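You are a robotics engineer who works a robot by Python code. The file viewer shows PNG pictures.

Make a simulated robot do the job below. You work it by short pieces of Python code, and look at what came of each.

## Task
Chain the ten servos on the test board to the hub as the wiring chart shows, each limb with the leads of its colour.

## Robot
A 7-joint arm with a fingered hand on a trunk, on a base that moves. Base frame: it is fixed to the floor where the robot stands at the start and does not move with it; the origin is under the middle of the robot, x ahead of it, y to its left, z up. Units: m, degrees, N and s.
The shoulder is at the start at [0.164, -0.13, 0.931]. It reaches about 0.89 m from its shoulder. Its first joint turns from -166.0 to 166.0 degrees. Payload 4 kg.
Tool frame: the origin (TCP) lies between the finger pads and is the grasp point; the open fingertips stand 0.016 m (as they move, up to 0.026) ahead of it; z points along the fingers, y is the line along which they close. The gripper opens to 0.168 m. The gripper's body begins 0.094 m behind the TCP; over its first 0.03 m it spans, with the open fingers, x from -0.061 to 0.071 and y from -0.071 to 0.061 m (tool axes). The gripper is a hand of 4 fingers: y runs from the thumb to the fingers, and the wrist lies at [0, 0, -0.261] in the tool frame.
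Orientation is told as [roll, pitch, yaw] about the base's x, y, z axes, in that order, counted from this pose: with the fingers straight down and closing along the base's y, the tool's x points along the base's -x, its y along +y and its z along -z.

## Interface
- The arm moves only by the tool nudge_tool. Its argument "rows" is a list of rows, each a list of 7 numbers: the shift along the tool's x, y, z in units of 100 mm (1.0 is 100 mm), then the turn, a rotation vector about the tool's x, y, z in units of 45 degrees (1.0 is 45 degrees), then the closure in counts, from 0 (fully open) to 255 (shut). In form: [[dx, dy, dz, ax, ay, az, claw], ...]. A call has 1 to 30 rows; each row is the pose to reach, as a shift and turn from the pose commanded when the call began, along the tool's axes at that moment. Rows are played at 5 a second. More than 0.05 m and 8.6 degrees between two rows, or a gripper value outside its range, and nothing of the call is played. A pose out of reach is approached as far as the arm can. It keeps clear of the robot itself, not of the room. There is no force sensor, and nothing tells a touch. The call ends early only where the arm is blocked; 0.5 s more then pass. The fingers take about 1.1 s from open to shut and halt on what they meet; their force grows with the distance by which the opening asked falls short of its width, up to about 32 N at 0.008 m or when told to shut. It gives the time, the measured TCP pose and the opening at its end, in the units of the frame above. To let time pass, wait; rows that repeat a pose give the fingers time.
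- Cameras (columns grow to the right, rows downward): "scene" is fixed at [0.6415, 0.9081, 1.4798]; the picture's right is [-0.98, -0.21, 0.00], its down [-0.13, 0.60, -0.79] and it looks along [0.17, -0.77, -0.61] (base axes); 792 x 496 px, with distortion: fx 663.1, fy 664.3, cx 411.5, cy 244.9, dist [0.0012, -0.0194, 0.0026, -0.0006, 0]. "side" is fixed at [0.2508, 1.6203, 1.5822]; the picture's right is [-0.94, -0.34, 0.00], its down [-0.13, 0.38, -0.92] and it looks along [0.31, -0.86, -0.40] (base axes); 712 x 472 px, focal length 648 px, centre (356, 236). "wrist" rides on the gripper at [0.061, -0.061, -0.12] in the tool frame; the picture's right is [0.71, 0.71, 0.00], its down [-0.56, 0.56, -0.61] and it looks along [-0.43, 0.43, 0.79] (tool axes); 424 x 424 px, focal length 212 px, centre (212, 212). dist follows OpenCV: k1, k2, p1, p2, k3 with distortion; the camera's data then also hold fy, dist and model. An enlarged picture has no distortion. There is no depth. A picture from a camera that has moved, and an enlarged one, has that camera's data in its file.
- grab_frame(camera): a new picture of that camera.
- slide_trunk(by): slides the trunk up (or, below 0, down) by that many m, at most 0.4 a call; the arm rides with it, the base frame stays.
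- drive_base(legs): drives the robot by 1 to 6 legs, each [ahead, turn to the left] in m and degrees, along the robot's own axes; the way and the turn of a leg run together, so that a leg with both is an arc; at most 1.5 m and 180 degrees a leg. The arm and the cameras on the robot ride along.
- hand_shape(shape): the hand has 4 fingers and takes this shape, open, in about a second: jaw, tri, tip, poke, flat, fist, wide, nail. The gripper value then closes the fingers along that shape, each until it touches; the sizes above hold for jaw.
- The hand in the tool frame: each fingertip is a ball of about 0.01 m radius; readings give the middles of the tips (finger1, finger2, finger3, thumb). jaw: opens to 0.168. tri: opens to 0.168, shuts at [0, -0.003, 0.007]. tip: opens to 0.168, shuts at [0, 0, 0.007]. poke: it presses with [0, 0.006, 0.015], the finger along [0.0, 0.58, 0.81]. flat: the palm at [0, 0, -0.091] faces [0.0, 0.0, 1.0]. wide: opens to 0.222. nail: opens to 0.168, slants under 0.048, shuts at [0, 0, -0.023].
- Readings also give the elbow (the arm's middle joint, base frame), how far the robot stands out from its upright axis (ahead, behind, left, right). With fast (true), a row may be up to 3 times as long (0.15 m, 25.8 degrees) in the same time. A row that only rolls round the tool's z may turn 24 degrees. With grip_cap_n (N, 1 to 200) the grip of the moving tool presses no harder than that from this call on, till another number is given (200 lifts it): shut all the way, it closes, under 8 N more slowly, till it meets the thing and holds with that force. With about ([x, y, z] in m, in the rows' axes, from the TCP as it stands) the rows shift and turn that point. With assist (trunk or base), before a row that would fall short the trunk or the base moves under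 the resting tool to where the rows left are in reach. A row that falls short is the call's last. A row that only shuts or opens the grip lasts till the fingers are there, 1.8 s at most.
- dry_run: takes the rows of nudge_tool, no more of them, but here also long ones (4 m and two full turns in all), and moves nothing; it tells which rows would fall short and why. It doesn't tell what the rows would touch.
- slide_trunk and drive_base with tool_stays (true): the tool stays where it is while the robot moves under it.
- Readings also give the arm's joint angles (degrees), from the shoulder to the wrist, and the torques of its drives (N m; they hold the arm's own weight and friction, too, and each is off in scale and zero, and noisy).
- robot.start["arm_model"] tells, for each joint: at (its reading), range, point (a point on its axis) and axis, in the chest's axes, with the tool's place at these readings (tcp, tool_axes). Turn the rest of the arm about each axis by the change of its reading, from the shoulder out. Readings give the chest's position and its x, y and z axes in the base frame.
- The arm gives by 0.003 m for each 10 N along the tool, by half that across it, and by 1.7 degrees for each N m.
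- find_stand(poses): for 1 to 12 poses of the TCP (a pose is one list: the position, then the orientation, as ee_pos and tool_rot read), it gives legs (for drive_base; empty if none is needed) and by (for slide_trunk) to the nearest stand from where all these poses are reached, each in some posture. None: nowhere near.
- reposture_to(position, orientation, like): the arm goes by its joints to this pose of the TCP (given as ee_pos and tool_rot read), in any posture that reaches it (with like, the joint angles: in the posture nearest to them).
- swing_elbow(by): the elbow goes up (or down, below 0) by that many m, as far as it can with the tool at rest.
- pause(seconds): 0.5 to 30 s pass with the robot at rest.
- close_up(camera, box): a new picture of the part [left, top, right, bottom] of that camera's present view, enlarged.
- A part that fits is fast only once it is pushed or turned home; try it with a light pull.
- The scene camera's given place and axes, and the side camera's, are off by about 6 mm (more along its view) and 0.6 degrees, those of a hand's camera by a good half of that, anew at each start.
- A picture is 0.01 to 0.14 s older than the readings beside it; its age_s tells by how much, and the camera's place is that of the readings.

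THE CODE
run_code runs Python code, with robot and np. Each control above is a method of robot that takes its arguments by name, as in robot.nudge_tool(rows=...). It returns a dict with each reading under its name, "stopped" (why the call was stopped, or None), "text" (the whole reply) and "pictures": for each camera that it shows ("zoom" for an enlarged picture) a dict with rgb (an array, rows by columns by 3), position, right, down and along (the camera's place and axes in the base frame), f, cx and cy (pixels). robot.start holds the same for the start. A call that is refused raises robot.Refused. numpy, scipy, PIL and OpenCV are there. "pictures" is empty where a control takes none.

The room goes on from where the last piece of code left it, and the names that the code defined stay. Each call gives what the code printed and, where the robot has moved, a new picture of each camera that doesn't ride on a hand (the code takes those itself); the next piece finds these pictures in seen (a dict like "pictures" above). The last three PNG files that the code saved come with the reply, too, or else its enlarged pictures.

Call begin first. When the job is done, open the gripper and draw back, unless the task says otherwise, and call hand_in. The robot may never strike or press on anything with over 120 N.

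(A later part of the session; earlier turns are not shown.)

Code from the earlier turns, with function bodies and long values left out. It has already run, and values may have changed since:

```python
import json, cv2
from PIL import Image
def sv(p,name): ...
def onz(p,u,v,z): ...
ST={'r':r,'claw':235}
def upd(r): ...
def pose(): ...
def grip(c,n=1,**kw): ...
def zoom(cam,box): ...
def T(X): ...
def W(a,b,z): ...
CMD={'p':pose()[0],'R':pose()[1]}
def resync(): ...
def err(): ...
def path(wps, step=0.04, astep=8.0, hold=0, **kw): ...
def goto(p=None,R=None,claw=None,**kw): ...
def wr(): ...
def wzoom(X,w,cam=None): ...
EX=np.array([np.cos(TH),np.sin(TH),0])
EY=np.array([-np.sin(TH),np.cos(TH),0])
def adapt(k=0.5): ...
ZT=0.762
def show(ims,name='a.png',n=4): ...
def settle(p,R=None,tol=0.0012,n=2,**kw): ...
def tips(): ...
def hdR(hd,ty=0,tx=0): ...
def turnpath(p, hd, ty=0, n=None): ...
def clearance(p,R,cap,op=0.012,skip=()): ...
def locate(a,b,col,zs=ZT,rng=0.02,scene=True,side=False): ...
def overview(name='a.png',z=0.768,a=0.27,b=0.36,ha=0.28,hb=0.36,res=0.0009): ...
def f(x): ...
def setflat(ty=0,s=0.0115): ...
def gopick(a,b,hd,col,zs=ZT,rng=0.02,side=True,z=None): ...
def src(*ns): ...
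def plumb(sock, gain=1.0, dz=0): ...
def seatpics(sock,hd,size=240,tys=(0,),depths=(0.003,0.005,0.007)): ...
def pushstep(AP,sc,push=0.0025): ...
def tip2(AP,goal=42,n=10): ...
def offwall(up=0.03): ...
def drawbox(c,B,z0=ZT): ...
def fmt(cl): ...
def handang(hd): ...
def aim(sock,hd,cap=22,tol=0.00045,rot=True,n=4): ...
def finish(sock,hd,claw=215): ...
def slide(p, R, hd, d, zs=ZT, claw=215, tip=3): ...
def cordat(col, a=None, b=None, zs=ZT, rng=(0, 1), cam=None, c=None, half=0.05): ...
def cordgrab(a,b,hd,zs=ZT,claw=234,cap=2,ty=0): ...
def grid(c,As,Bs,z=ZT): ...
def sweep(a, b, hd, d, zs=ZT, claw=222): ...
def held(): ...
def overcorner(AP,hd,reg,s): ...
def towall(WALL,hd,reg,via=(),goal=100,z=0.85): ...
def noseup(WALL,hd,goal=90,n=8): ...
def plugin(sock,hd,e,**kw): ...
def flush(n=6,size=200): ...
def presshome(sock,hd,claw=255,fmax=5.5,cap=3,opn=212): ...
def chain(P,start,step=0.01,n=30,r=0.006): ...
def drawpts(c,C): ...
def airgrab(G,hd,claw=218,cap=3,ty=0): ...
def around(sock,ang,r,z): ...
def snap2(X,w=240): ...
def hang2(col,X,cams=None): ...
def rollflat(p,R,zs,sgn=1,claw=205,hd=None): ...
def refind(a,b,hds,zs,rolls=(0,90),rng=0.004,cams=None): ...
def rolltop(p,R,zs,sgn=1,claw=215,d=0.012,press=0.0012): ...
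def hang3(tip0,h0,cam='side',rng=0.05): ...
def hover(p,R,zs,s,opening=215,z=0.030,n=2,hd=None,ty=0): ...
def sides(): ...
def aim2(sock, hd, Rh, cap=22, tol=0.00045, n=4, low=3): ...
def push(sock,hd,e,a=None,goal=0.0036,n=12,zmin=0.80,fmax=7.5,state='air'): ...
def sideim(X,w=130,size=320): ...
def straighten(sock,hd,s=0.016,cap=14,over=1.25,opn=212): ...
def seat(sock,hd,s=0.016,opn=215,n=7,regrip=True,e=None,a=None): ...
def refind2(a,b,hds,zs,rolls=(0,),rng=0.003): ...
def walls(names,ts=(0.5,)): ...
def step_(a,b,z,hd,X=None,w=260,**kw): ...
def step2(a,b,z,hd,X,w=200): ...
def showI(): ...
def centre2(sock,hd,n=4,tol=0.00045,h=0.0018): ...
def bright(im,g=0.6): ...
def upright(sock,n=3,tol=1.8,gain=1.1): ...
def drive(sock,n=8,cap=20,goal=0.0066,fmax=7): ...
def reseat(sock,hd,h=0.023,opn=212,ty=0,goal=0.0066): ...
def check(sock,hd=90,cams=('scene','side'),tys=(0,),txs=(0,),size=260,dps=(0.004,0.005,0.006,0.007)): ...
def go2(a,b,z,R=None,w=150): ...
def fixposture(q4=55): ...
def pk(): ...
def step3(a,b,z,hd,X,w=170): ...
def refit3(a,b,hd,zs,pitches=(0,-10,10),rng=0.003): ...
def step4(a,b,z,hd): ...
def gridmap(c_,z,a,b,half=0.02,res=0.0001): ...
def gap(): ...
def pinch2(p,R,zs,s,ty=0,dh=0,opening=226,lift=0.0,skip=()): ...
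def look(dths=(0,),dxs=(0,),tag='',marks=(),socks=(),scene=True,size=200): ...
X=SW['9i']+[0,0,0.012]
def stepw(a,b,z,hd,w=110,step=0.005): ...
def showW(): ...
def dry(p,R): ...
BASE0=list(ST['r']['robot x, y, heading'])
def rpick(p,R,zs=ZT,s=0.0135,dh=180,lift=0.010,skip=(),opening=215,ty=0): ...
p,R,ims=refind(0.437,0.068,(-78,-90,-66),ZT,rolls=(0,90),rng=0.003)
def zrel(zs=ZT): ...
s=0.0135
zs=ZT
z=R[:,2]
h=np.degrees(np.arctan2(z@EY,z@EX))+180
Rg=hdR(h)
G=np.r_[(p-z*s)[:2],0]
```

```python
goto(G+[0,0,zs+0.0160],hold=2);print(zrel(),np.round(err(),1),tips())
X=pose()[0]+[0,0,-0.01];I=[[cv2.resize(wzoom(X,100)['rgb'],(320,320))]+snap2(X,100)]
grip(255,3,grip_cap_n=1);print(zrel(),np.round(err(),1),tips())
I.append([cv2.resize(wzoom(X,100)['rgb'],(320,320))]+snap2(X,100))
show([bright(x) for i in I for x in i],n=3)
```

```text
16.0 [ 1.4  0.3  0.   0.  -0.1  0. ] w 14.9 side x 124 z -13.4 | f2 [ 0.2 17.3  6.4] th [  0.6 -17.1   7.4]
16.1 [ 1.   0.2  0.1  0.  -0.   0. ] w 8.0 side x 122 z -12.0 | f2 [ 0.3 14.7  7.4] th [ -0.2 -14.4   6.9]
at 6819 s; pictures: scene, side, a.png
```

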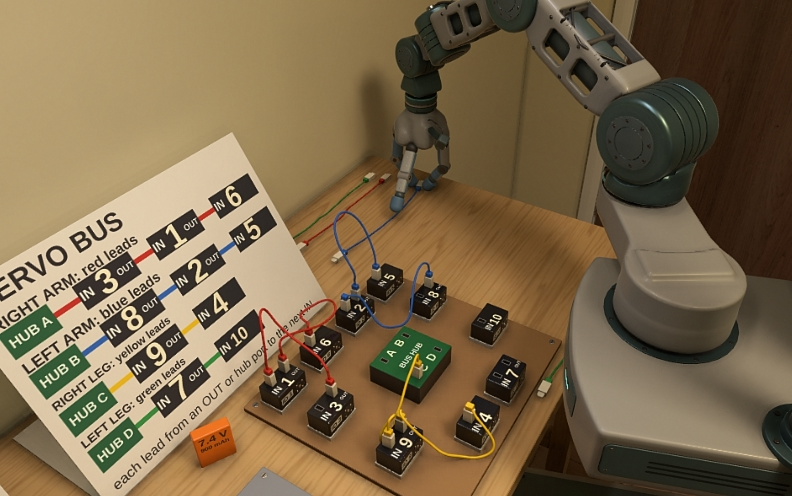

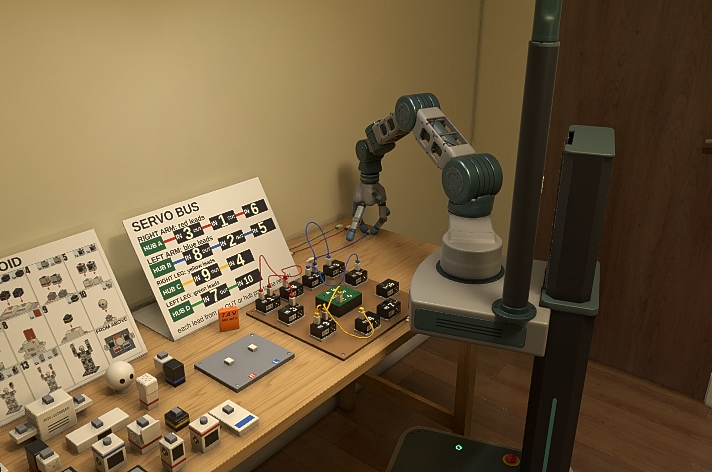

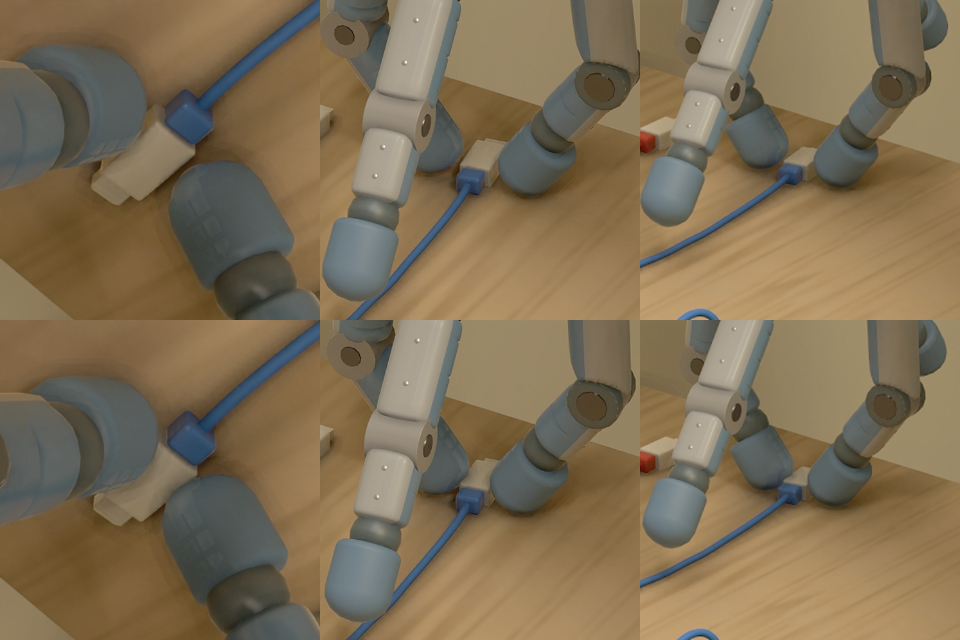

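```python
I=[]
for k in range(2):
    goto(CMD['p']+[0,0,0.002],step=0.001,hold=1);print(zrel(),tips())
    I.append([cv2.resize(wzoom(X,100)['rgb'],(320,320))]+snap2(X,100))
show([bright(x) for i in I for x in i],n=3)
```

```text
17.4 w 8.1 side x 122 z -12.0 | f2 [ 0.3 14.7  7.4] th [ -0.2 -14.4   6.9]
20.0 w 8.1 side x 122 z -12.0 | f2 [ 0.3 14.7  7.4] th [ -0.2 -14.4   6.9]
at 6820 s; pictures: scene, side, a.png
```

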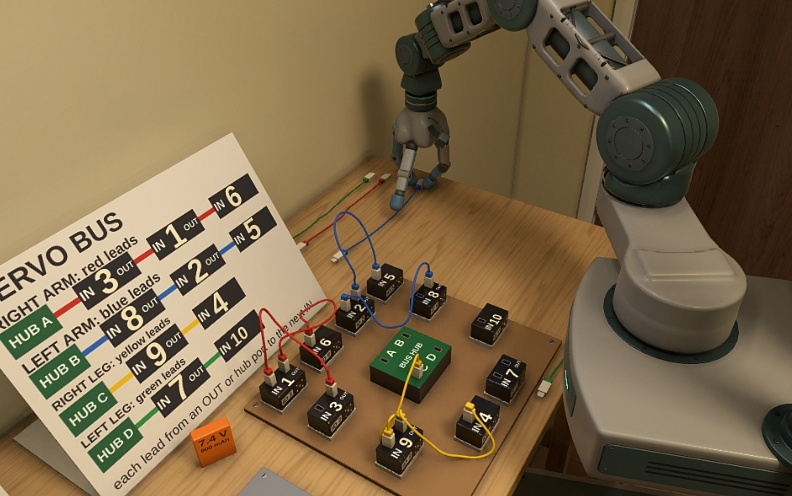

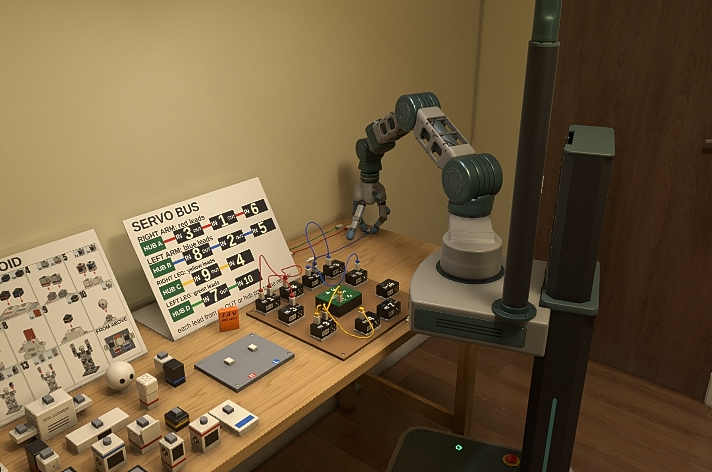

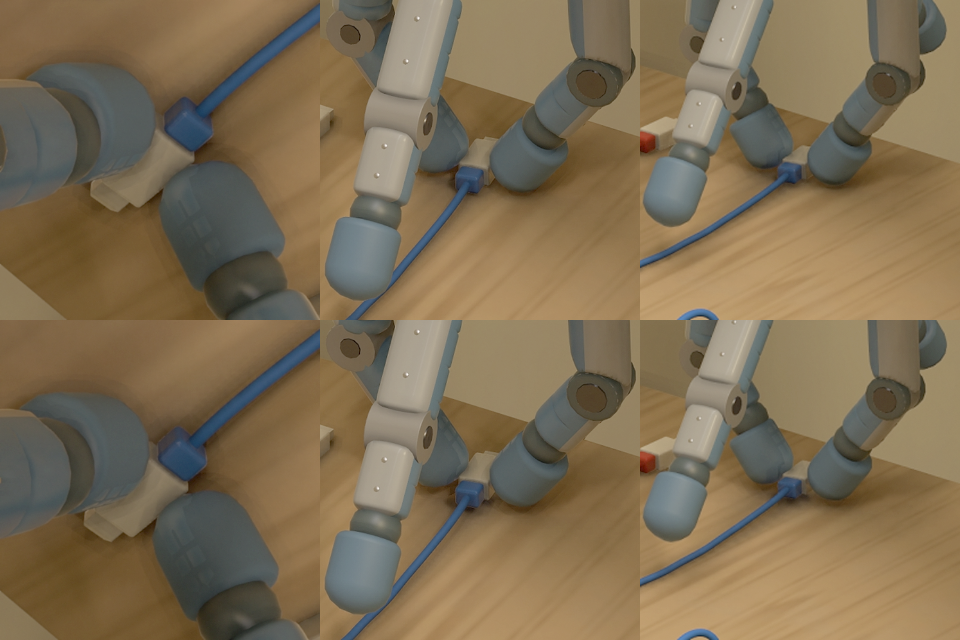

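```python
def tract(far,pts,rev=180,L=0.272,z=None,step=0.006,n=5,maxdev=None):
    # carry the held plug through pts, heading along the line from the trailing plug
    far=np.array(far,float);cur=T(CMD['p'])[:2];z0=CMD['p'][2]
    for q in pts:
        z1=q[2] if len(q)>2 else z0;q=np.array(q[:2],float);m=max(1,int(np.ceil(np.linalg.norm(q-cur)/0.02)));wps=[]
        for k in range(1,m+1):
            x=cur+(q-cur)*k/m;d=x-far;D=np.linalg.norm(d)
            if D>L: far=x-d/D*L
            h=np.degrees(np.arctan2(d[1],d[0]))+rev;h+=360*round((ST['hd']-h)/360);h=ST['hd']+np.clip(h-ST['hd'],-8,8);ST['hd']=h
            wps.append((W(x[0],x[1],z0+(z1-z0)*k/m),hdR(h),None))
            if len(wps)==n or k==m: path(wps,step=step,astep=3);wps=[];held()
        cur=q;z0=z1
    print('far end about',np.round(far,3),'hd %.0f'%ST['hd'],tips());return far
far=tract((0.437,0.345),[(0.40,0.055),(0.25,0.05)])
overview()
```

```text
far end about [0.408 0.271] hd 54 w 8.1 side x 122 z -12.0 | f2 [ 0.3 14.7  7.4] th [ -0.2 -14.4   6.9]
at 6829 s; pictures: scene, side, a.png
```

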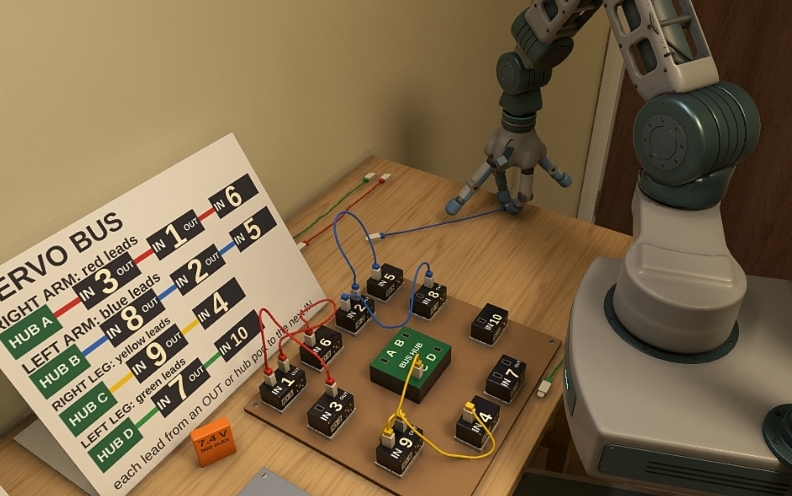

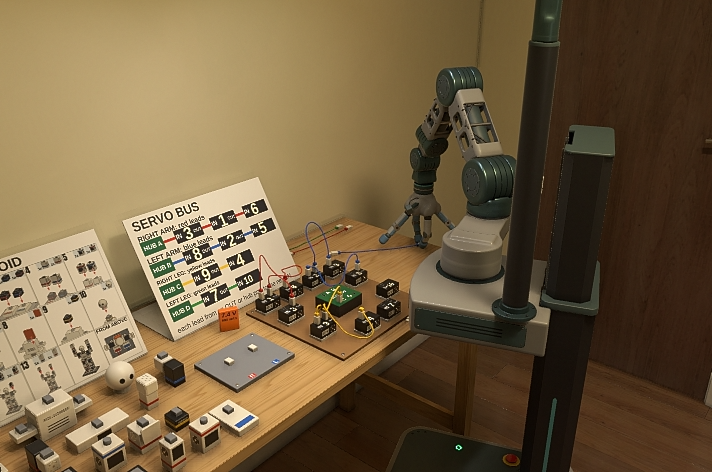

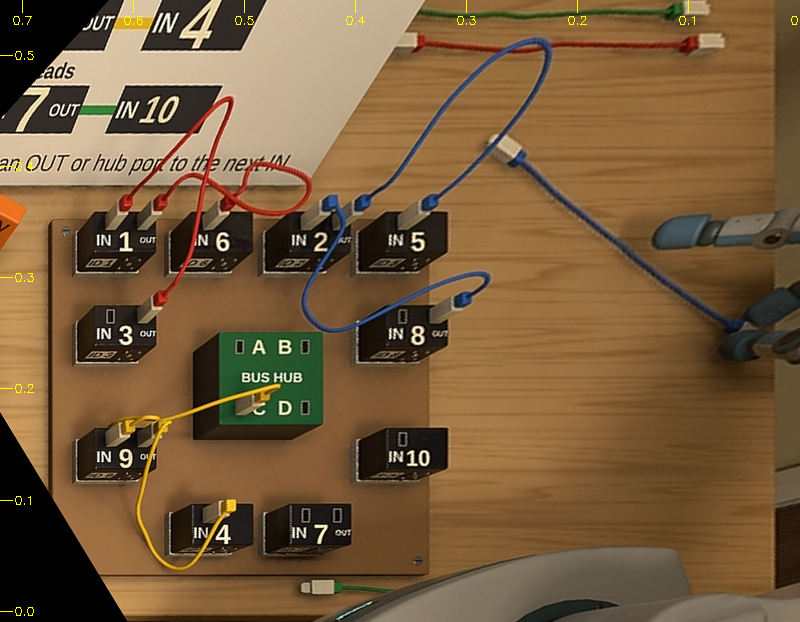

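```python
far=tract(far,[(0.08,0.052)])
def letgo(zs=ZT,up=0.05):
    goto(np.r_[CMD['p'][:2],zs+0.0172],step=0.003,hold=1);grip(218,2);goto(CMD['p']+[0,0,up],step=0.015,claw=205,hold=1)
letgo();print(ST['r']['joint angles'],ST['r']['chest position'])
p,R=gopick(0.511,0.085,90,'red',ZT,side=False)
overview()
```

```text
far end about [0.313 0.192] hd 31 w 8.1 side x 122 z -12.0 | f2 [ 0.3 14.7  7.4] th [ -1.3 -12.1   7.6]
[122.6, -65.9, 15.8, 136.2, -0.1, 28.0, 22.1] [0.3976, 0.2641, 1.0833]
guess 1.56 0.5122 0.0818 -90
centre [0.5132 0.0804 0.7636] heading -90.0 down -0.2 widthaxis az -180.0 el -2.1 [147, 131]
at 6844 s; pictures: scene, side, b.png, a.png
```

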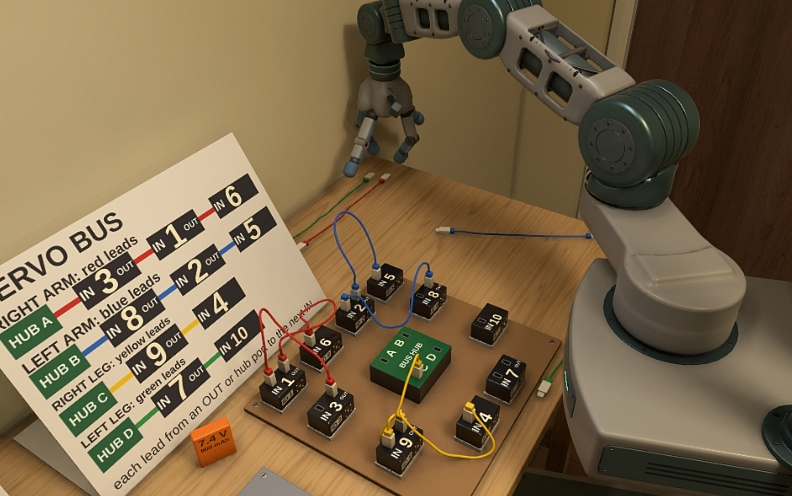

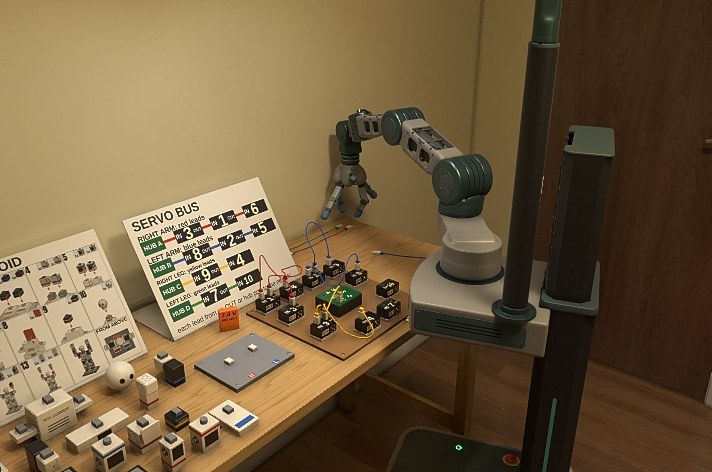

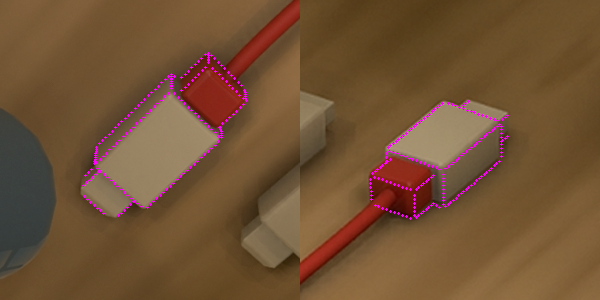

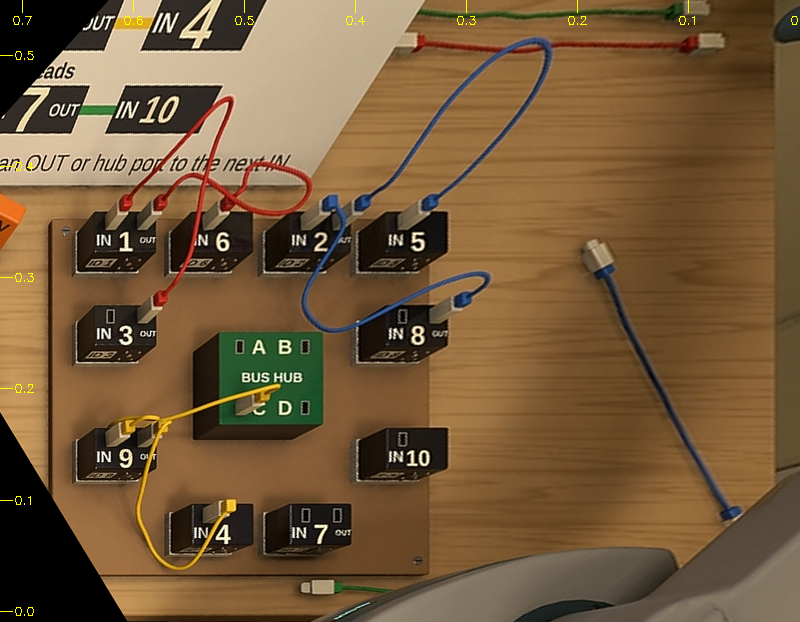

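```python
c2=zoom('side',(330,330,480,430));sv(c2,'a.png')
cw=wr();Image.fromarray(bright(cv2.resize(cw['rgb'],(848,848)))).save('b.png');print(T(cw['position']),T(pose()[0]))
c3=zoom('side',(300,40,520,270));sv(c3,'c.png')
```

```text
[0.452  0.1408 0.9449] [0.5115 0.0773 0.8262]
at 6844 s; pictures: a.png, b.png, c.png
```

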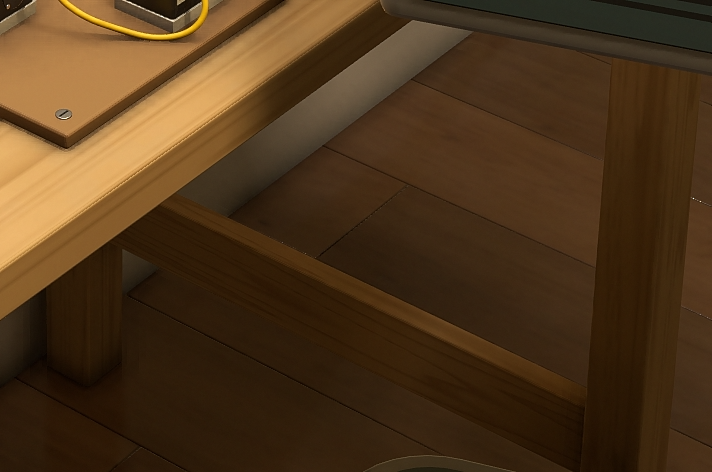

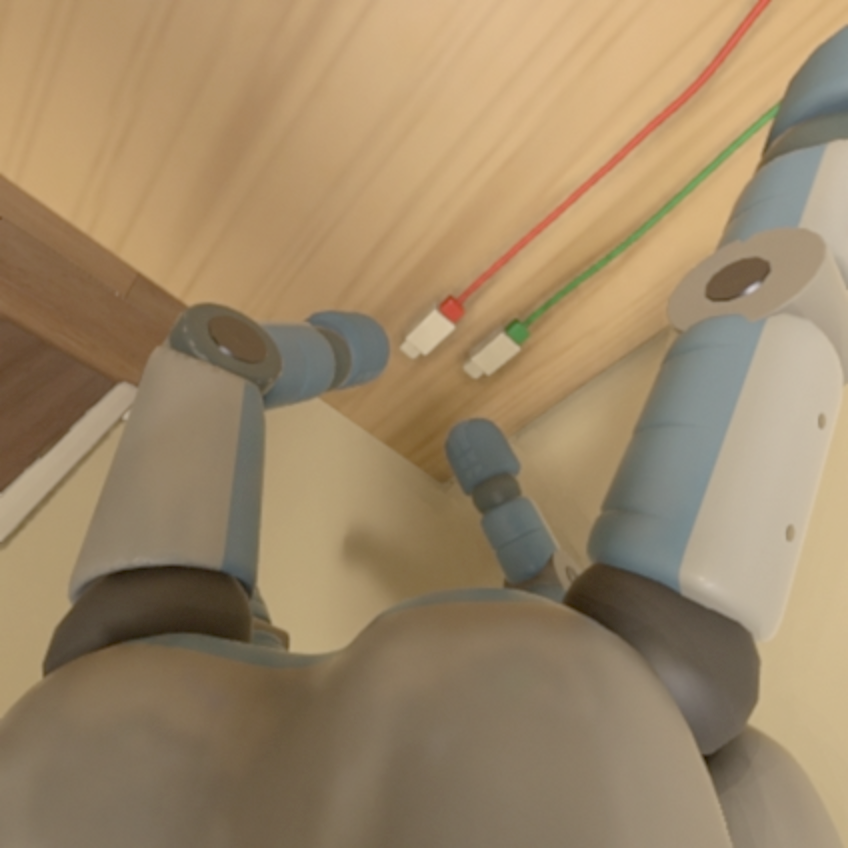

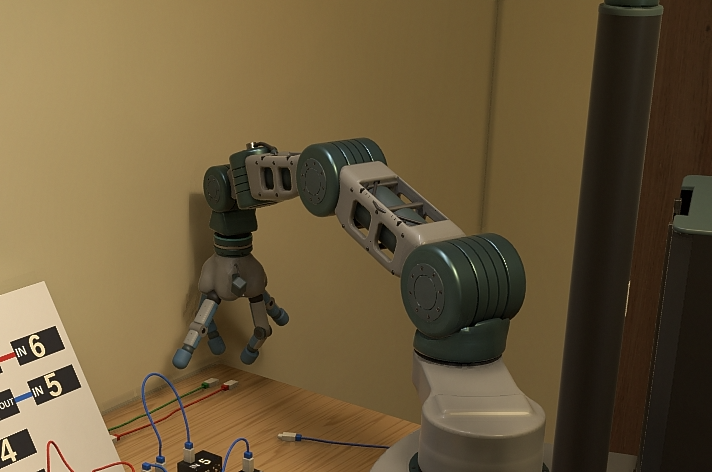

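```python
for uv in ((470,35),(326,146),(230,215),(128,295),(15,380)): print('skirt',T(onz(c2,*uv,0)))
for uv in ((86,388),(121,364),(47,366)): print('leg',T(onz(c2,*uv,0)))
for uv in ((670,332),(520,437),(447,484)): print('edge',T(onz(cw,uv[0]/2,uv[1]/2,ZT)))
for uv in ((495,350),(470,372),(520,330),(770,110),(700,168)): print('green',T(onz(cw,uv[0]/2,uv[1]/2,ZT+0.005)))
for uv in ((430,330),(760,5),(700,78),(600,172)): print('red',T(onz(cw,uv[0]/2,uv[1]/2,ZT+0.003)))
```

```text
skirt [ 0.5691 -0.5493  0.    ]
skirt [ 0.5678 -0.3136  0.    ]
skirt [ 0.5715 -0.1768  0.    ]
skirt [ 0.5694 -0.0345  0.    ]
skirt [0.5702 0.1075 0.    ]
leg [0.5199 0.0792 0.    ]
leg [0.5172 0.0385 0.    ]
leg [0.5617 0.0781 0.    ]
edge [0.5948 0.1572 0.762 ]
edge [0.5956 0.0688 0.762 ]
edge [0.5934 0.0141 0.762 ]
green [0.5411 0.0954 0.767 ]
green [0.5416 0.0792 0.767 ]
green [0.5414 0.1098 0.767 ]
green [0.5378 0.2181 0.767 ]
green [0.5375 0.1944 0.767 ]
red [0.5129 0.0807 0.765 ]
red [0.5096 0.2263 0.765 ]
red [0.5135 0.2062 0.765 ]
red [0.5135 0.1689 0.765 ]
at 6844 s; pictures: none, as the robot has not moved
```

```python
settle(W(0.507,0.058,ZT+0.03),hdR(90),claw=215,step=0.01,grip_cap_n=1);print(tips())
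y2=ST['r']['fingertips'][1][1];print(y2)
goto(W(0.532-y2,0.059,ZT+0.0178),step=0.004,hold=2);print(zrel(),np.round(err(),1))
I=[cv2.resize(wzoom(W(0.52,0.08,ZT),150)['rgb'],(320,320))]
goto(W(0.524-y2,0.072,ZT+0.0178),step=0.004,hold=1);I.append(cv2.resize(wzoom(W(0.52,0.08,ZT),150)['rgb'],(320,320)))
goto(W(0.485-y2,0.083,ZT+0.0178),step=0.005,hold=1);I.append(cv2.resize(wzoom(W(0.48,0.08,ZT),150)['rgb'],(320,320)))
goto(CMD['p']+0.004*EX);goto(CMD['p']+[0,0,0.045],step=0.012,claw=200,hold=1)
show(I,n=3)
p,R,ims=locate(0.468,0.082,'red',zs=ZT,rng=0.02,side=False);show(ims,'b.png')
```

```text
w 33.9 side x 121 z -10.0 | f2 [ 0.  24.9  6.3] th [  0.4 -24.7   6.1]
0.0249
19.3 [-0.8  0.7  1.5 -0.1  0.1  0.2]
guess 1.59 0.4728 0.0912 -114
centre [0.4733 0.0903 0.7649] heading -115.4 down 0.2 widthaxis az 154.6 el -2.4 [143, 143]
at 6857 s; pictures: scene, side, a.png, b.png
```

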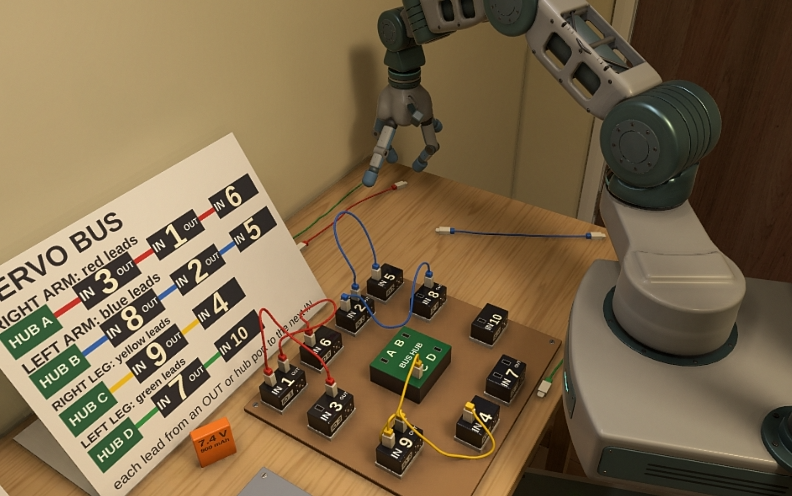

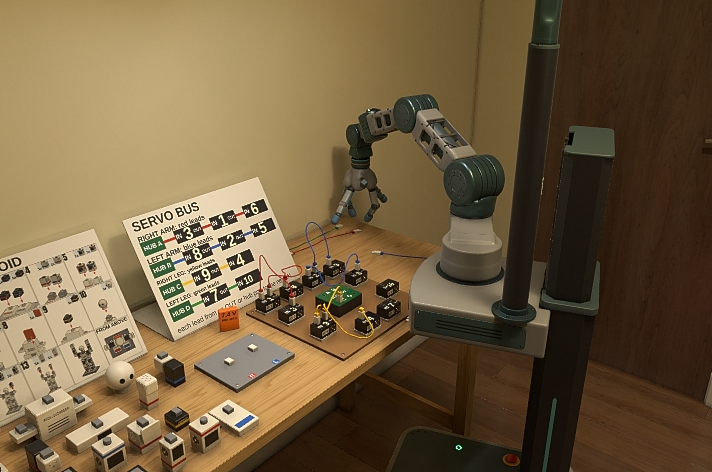

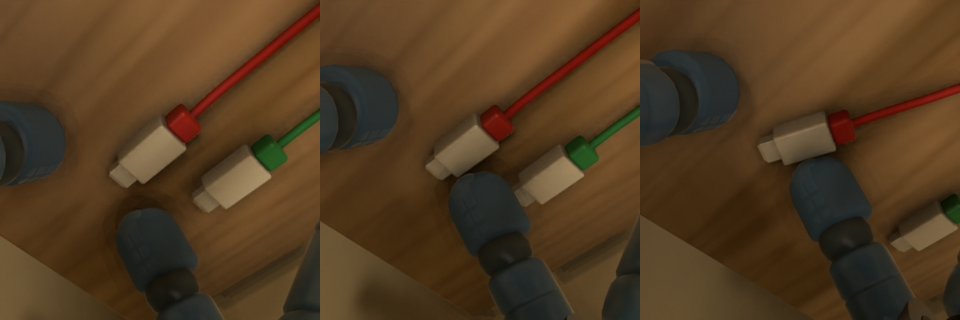

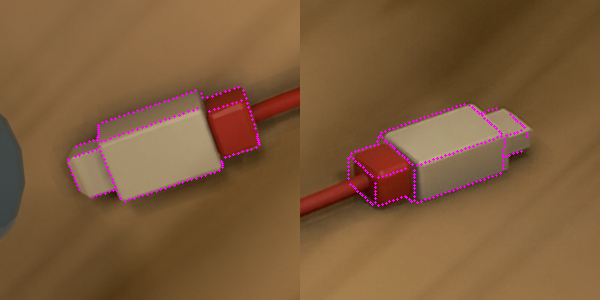

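```python
def pinch3(p,R,zs,s,ty=0,dh=0,opening=226,lift=0.004,skip=()):
    z=R[:,2];h=np.degrees(np.arctan2(z@EY,z@EX))+dh;h+=360*round((ST['hd']-h)/360);ST['hd']=h
    Rg=hdR(h,ty);G=np.r_[(p-z*s)[:2],0]-Rg@[0,0,0.008]*[1,1,0]
    cl=clearance(G+[0,0,zs+0.0155],Rg,1,0.02,skip=skip);print(fmt(cl))
    if min([v[0] for v in cl.values()]+[9])<-0.6: raise RuntimeError('no room')
    if CMD['p'][2]>zs+0.05: goto(G+[0,0,CMD['p'][2]],Rg,claw=opening,grip_cap_n=1)
    if CMD['p'][2]>zs+0.027: settle(G+[0,0,zs+0.027],Rg,claw=opening,tol=0.001,grip_cap_n=1,step=0.012)
    goto(G+[0,0,zs+0.0195],Rg,opening,step=0.005,hold=1,grip_cap_n=1);adapt(0.6)
    goto(G+[0,0,zs+0.0195],claw=232,hold=2)
    goto(G+[0,0,zs+0.0140],step=0.002,hold=2);zc=zrel(zs);e=err()
    goto(G+[0,0,zs+min(zc/1000-0.0003,0.0161)],hold=2)
    grip(255,3,grip_cap_n=1);print('contact',zc,np.round(e,1),'closed at',zrel(zs),np.round(err()[2],1),tips())
    for i in range(4):
        if gap()<0.0315 and ST['r']['grip_width']<0.0135: break
        goto(CMD['p']+[0,0,0.0003],hold=2);print('  up',zrel(zs),tips())
    if gap()>=0.0325: raise RuntimeError('not closed')
    ST['cap']=1;setflat(ty,s)
    if lift:
        goto(CMD['p']+[0,0,min(lift,0.004)],step=0.001,hold=1);held()
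        if lift>0.004: goto(CMD['p']+[0,0,lift-0.004],step=0.002,hold=1);held()
        print('lifted',tips())
def rpick(p,R,zs=ZT,s=0.0135,dh=180,lift=0.004,skip=(),opening=215,ty=0):
    zz=R[:,2];h=np.degrees(np.arctan2(zz@EY,zz@EX));hh=h+dh;hh+=360*round((ST['hd']-hh)/360);G=np.r_[(p-zz*s)[:2],0]
    settle(G+[0,0,zs+0.036],hdR(hh,ty),claw=opening,step=0.01,grip_cap_n=1);ST['hd']=hh
    c=T(p-zz*0.00975);p,R,ims=refind(c[0],c[1],(h,),zs,rolls=(0,),rng=0.002)
    show(ims,'b.png')
    pinch3(p,R,zs,s,ty=ty,dh=dh,lift=lift,skip=skip);return p,R
p,R=rpick(p,R,s=0.0125)
far=tract((0.512,0.355),[(0.43,0.058),(0.30,0.047)])
letgo();overview()
```

```text
centre [0.4728 0.0899 0.7643] heading -115.5 down -0.7 widthaxis az 154.5 el -0.8 [110, 86, 107]
{'rear': (15.8, 'table'), 'front': (15.8, 'table')}
contact 15.7 [ 0.6  1.2  1.7  0.   0.  -0.1] closed at 15.9 0.5 w 11.8 side x 122 z -11.4 | f2 [ 0.7 16.6  6.2] th [  0.  -14.1   5.7]
lifted w 11.9 side x 120 z -9.6 | f2 [ 0.  16.1  7.6] th [  0.  -14.1   5.7]
far end about [0.469 0.26 ] hd 52 w 11.9 side x 120 z -9.6 | f2 [ 0.  16.1  7.6] th [  0.  -14.1   5.7]
at 6883 s; pictures: scene, side, b.png, a.png
```

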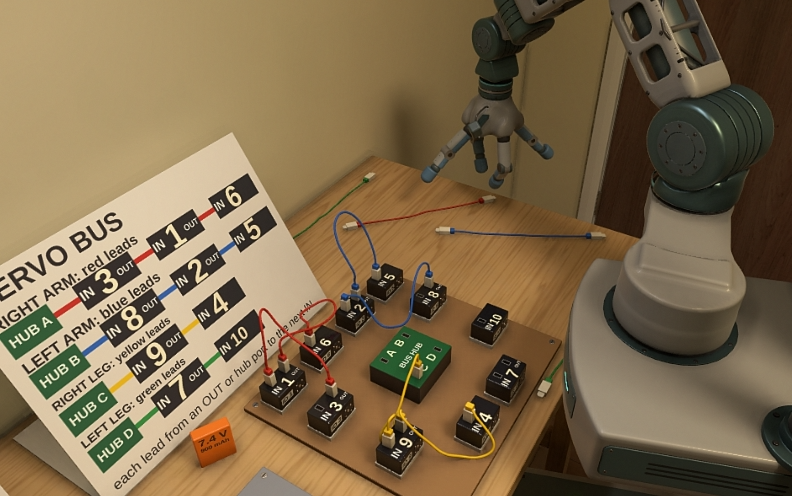

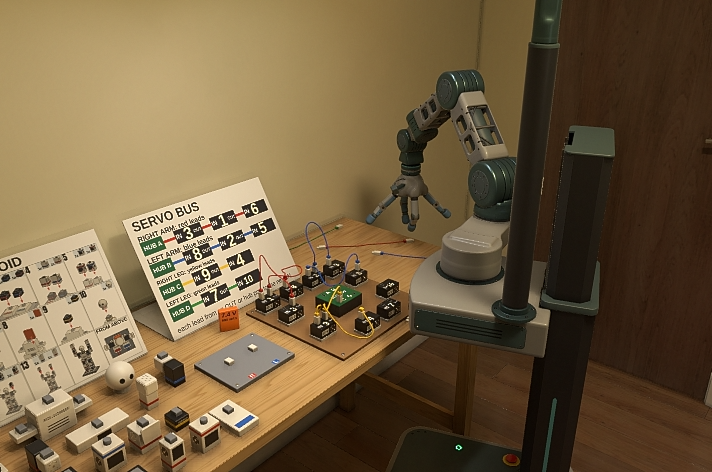

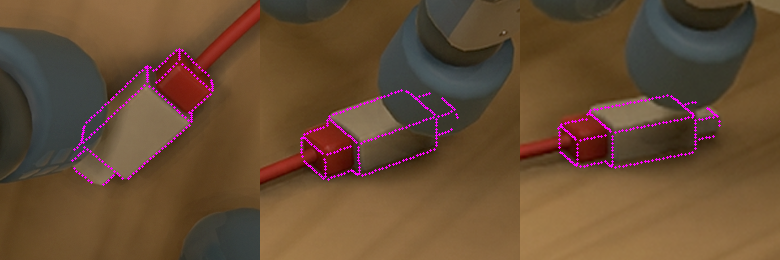

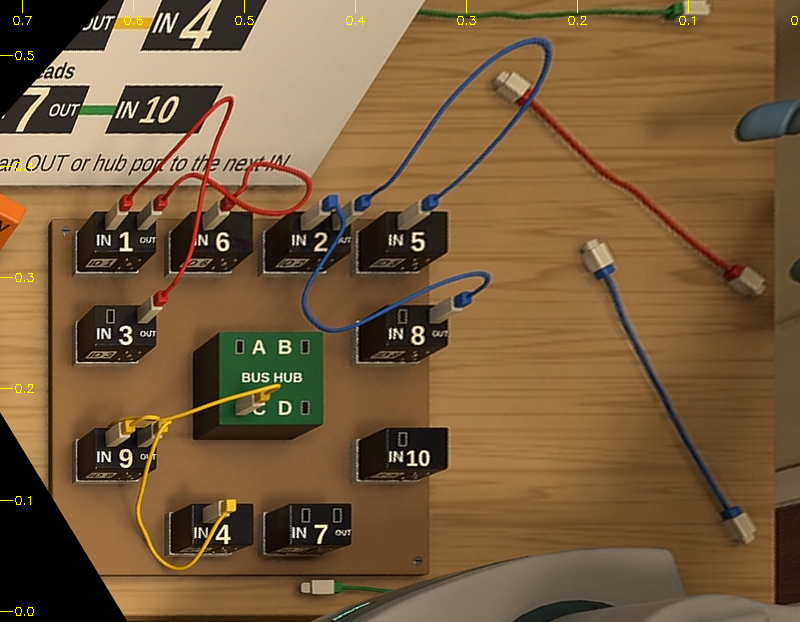

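```python
Rg=hdR(0,-13)
path(turnpath(W(0.36,0.10,0.87),0));goto(R=Rg,claw=215,hold=3)
f=np.array(ST['r']['fingertips'][0]);print(f,tips())
def ftip(a,b,z): return W(a,b,z)-Rg@f
print(dry(ftip(0.564,0.092,ZT+0.012),Rg)[:300])
settle(ftip(0.545,0.092,ZT+0.045),Rg,step=0.015)
settle(ftip(0.563,0.092,ZT+0.03),Rg,step=0.006)
X=W(0.545,0.092,ZT+0.01);show(snap2(X,130)+[cv2.resize(wzoom(X,130)['rgb'],(320,320))],n=3)
p_,R_=pose();print([T(p_+R_@np.array(t)) for t in ST['r']['fingertips']],np.round(err(),1))
```

```text
[ 0.1229  0.0006 -0.012 ] w 27.6 side x 123 z -12.0 | f2 [ 0.  22.1  6.5] th [  0.1 -23.5   6.1]
every row is in reach
fingertips at the last pose, as now bent (base frame): [[0.99, -0.226, 0.774], [0.866, -0.205, 0.783], [0.765, -0.145, 0.829], [0.881, -0.162, 0.784]]
[array([0.5635, 0.0933, 0.7921]), array([0.4381, 0.0693, 0.8003]), array([0.3228, 0.092 , 0.8477]), array([0.4388, 0.116 , 0.8013])] [-0.4 -0.1 -0.9  0.3 -0.1 -0.1]
at 6890 s; pictures: scene, side, a.png
```

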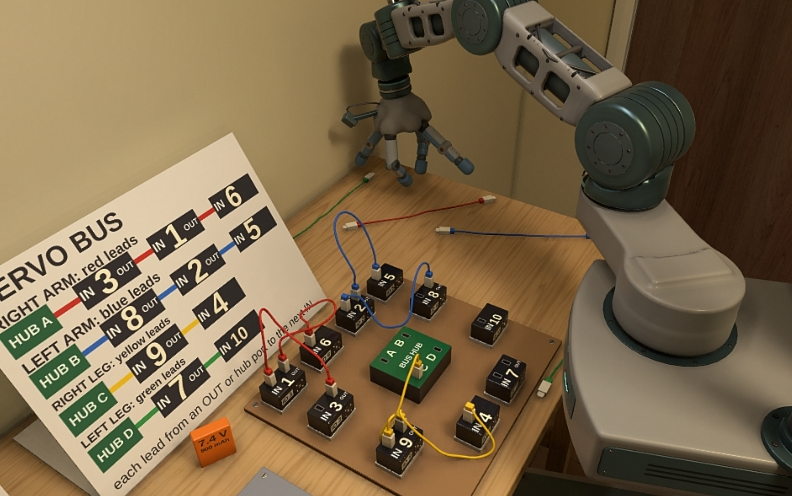

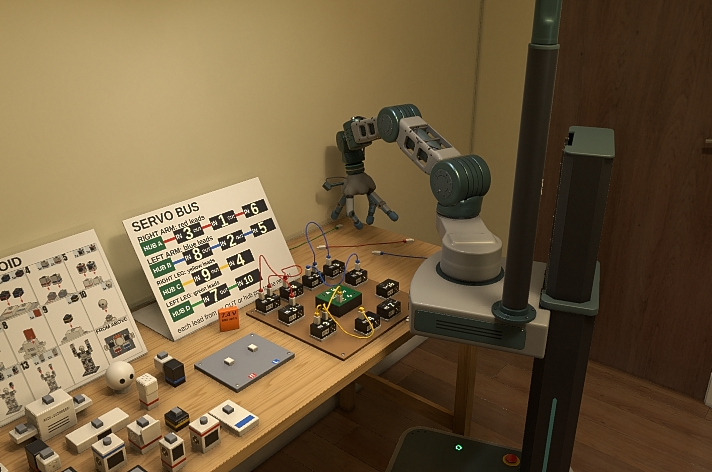

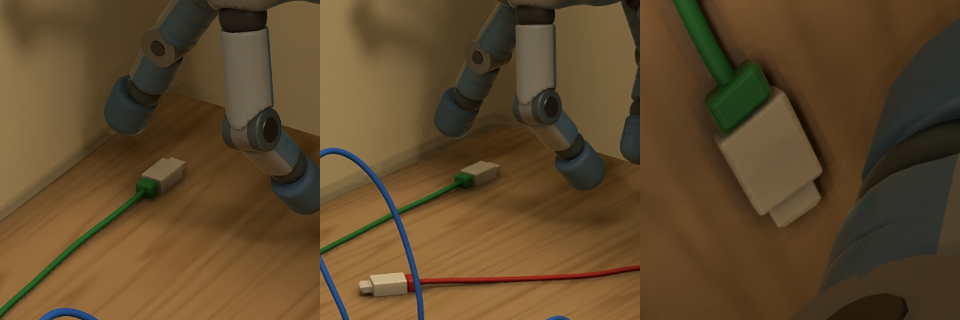

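```python
goto(ftip(0.563,0.094,ZT+0.0125),step=0.004,hold=2);print(np.round(err(),1));I=[]
for a_,b_ in ((0.535,0.095),(0.505,0.098),(0.48,0.103)):
    goto(ftip(a_,b_,ZT+0.012),step=0.005,hold=1);X=W(a_-0.01,b_,ZT+0.005);I.append([snap2(X,130)[0],cv2.resize(wzoom(X,130)['rgb'],(320,320))]);print(np.round(err(),1))
showI()
```

```text
[-0.1 -0.1 -0.2  0.3 -0.1 -0.1]
[ 0.2 -1.3 -1.5  0.3 -0.  -0.1]
[-0.6 -2.  -0.1  0.3 -0.  -0.1]
[-0.3 -0.  -0.1  0.2 -0.  -0.1]
at 6896 s; pictures: scene, side, a.png
```

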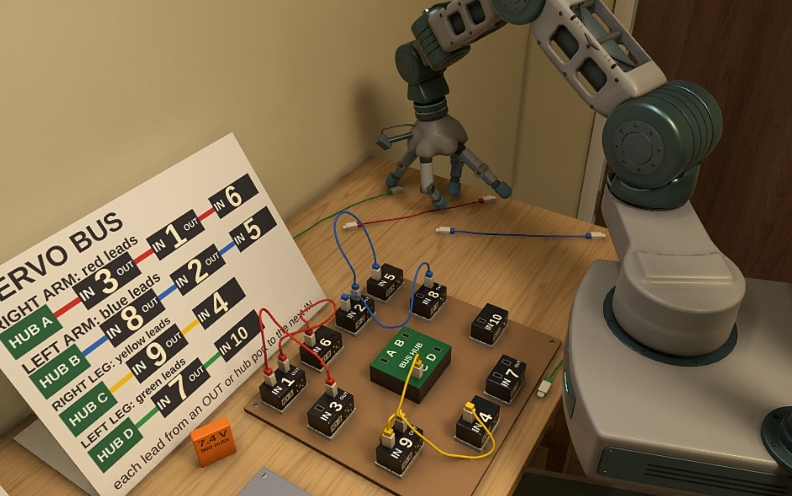

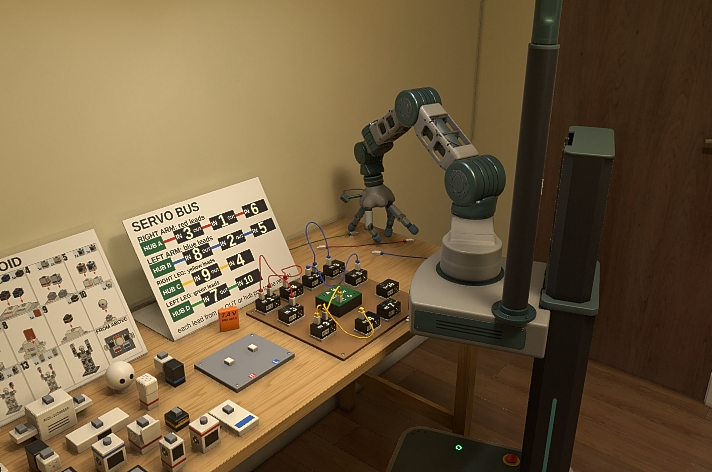

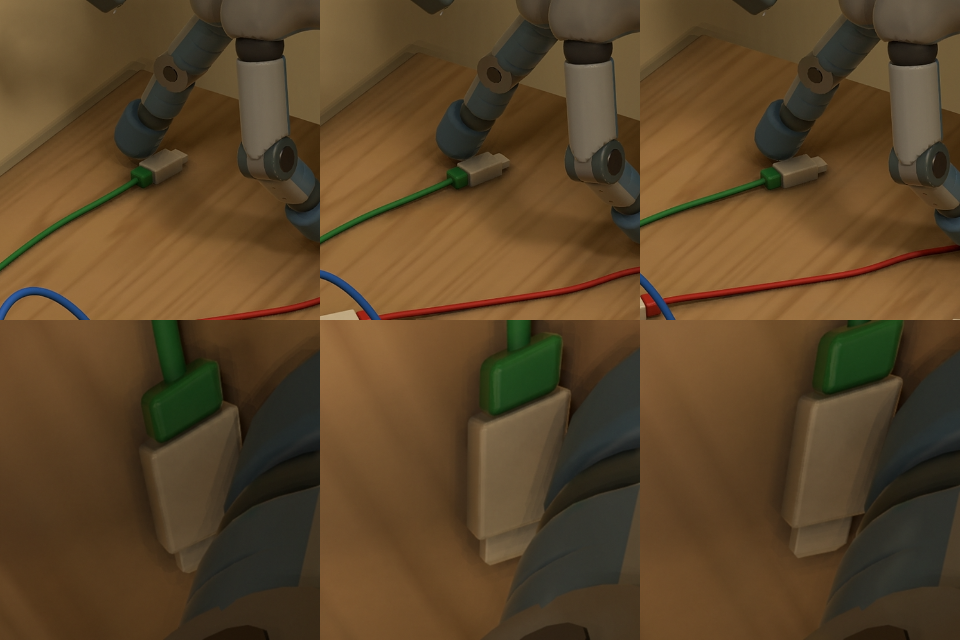

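```python
goto(CMD['p']+0.004*EX);goto(CMD['p']+[0,0,0.08],step=0.015,claw=200,hold=1);goto(R=hdR(0))
p,R=gopick(0.466,0.108,62,'green',ZT,side=False)
p,R=rpick(p,R,s=0.0125)
far=tract((0.54,0.37),[(0.43,0.072),(0.375,0.052)])
letgo();path(turnpath(W(0.30,0.10,0.97),90),hold=1);overview()
```

```text
guess 1.59 0.4692 0.1116 -120
centre [0.4694 0.11   0.7639] heading -120.7 down 0.1 widthaxis az 149.3 el -1.6 [152, 133]
centre [0.4694 0.1096 0.7644] heading -121.2 down -1.4 widthaxis az 148.8 el -0.2 [114, 98, 92]
{'rear': (15.8, 'table'), 'front': (15.8, 'table')}
contact 14.8 [-0.   0.8  0.8  0.1  0.   0.2] closed at 16.8 2.3 w 10.8 side x 123 z -11.2 | f2 [ 0.  13.1  6.9] th [  0.3 -15.1   7.3]
lifted w 11.2 side x 122 z -10.8 | f2 [ 0.3 14.7  5.7] th [  0.3 -15.1   7.3]
far end about [0.507 0.29 ] hd 61 w 10.8 side x 122 z -10.8 | f2 [-0.3 15.7  6.8] th [  0.3 -15.1   7.3]
at 6923 s; pictures: scene, side, b.png, a.png
```

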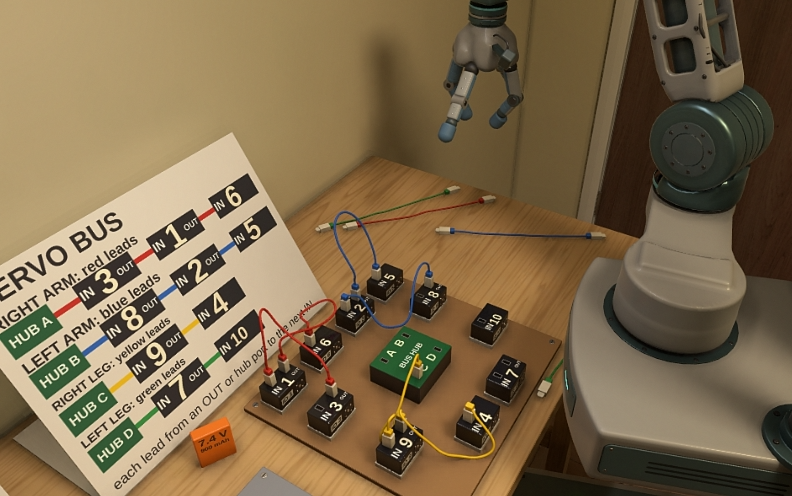

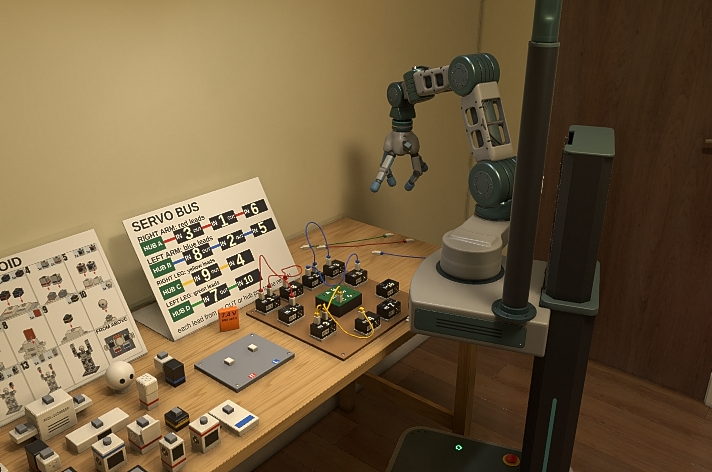

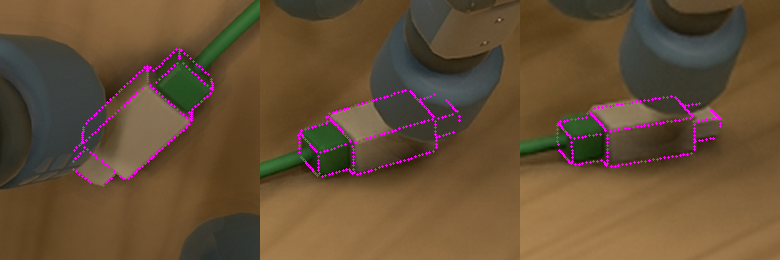

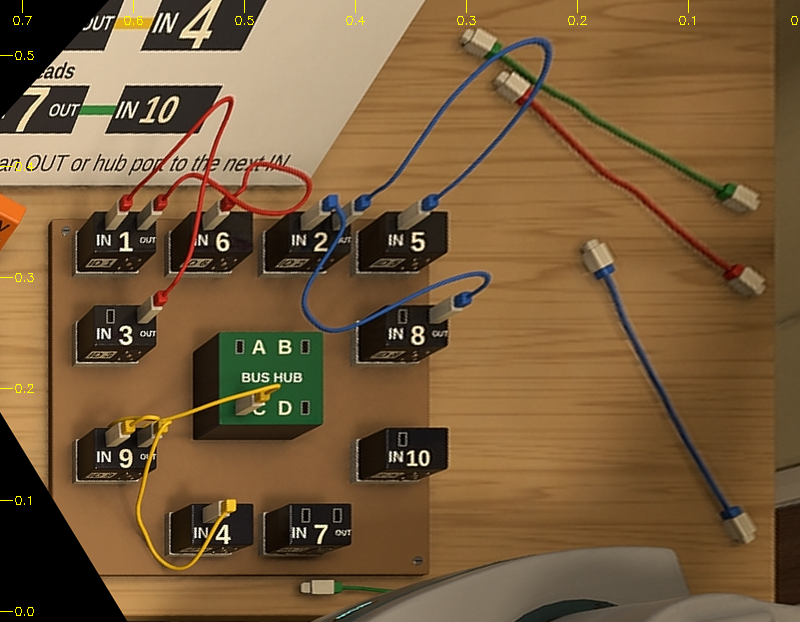

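```python
r=upd(robot.drive_base(legs=[[-0.104,0]]));print(r['stopped'],r['robot x, y, heading'])
r=upd(robot.drive_base(legs=[[0,BASE0[2]-r['robot x, y, heading'][2]]]));print(r['stopped'],r['robot x, y, heading'])
d=(np.array(BASE0[:2])-r['robot x, y, heading'][:2])@EX[:2]
r=upd(robot.drive_base(legs=[[float(d),0]]));print(r['stopped'],r['robot x, y, heading'],BASE0)
resync();ST['hd']=71;print(T(pose()[0]),handang(71),r['joint angles'])
path(turnpath(W(0.25,0.16,0.93),30))
p,R=gopick(0.318,0.182,27,'blue',ZT,side=False);print(ST['r']['joint angles'])
```

```text
None [0.3006, 0.2657, 0.3]
None [0.2968, 0.2606, -19.3]
None [0.2516, 0.2845, -19.3] [0.2505, 0.2795, -19.1]
[ 0.0451 -0.0708  0.9673] [0.1 0.  0.2] [99.9, -63.3, 18.2, 97.5, -0.1, 64.4, -16.9]
guess 1.58 0.3196 0.1784 30
centre [0.3202 0.1776 0.7643] heading 28.5 down 0.1 widthaxis az -61.5 el -1.4 [129, 141]
[58.8, -57.9, 47.2, 79.8, -0.1, 52.9, 62.4]
at 6931 s; pictures: scene, side, b.png
```

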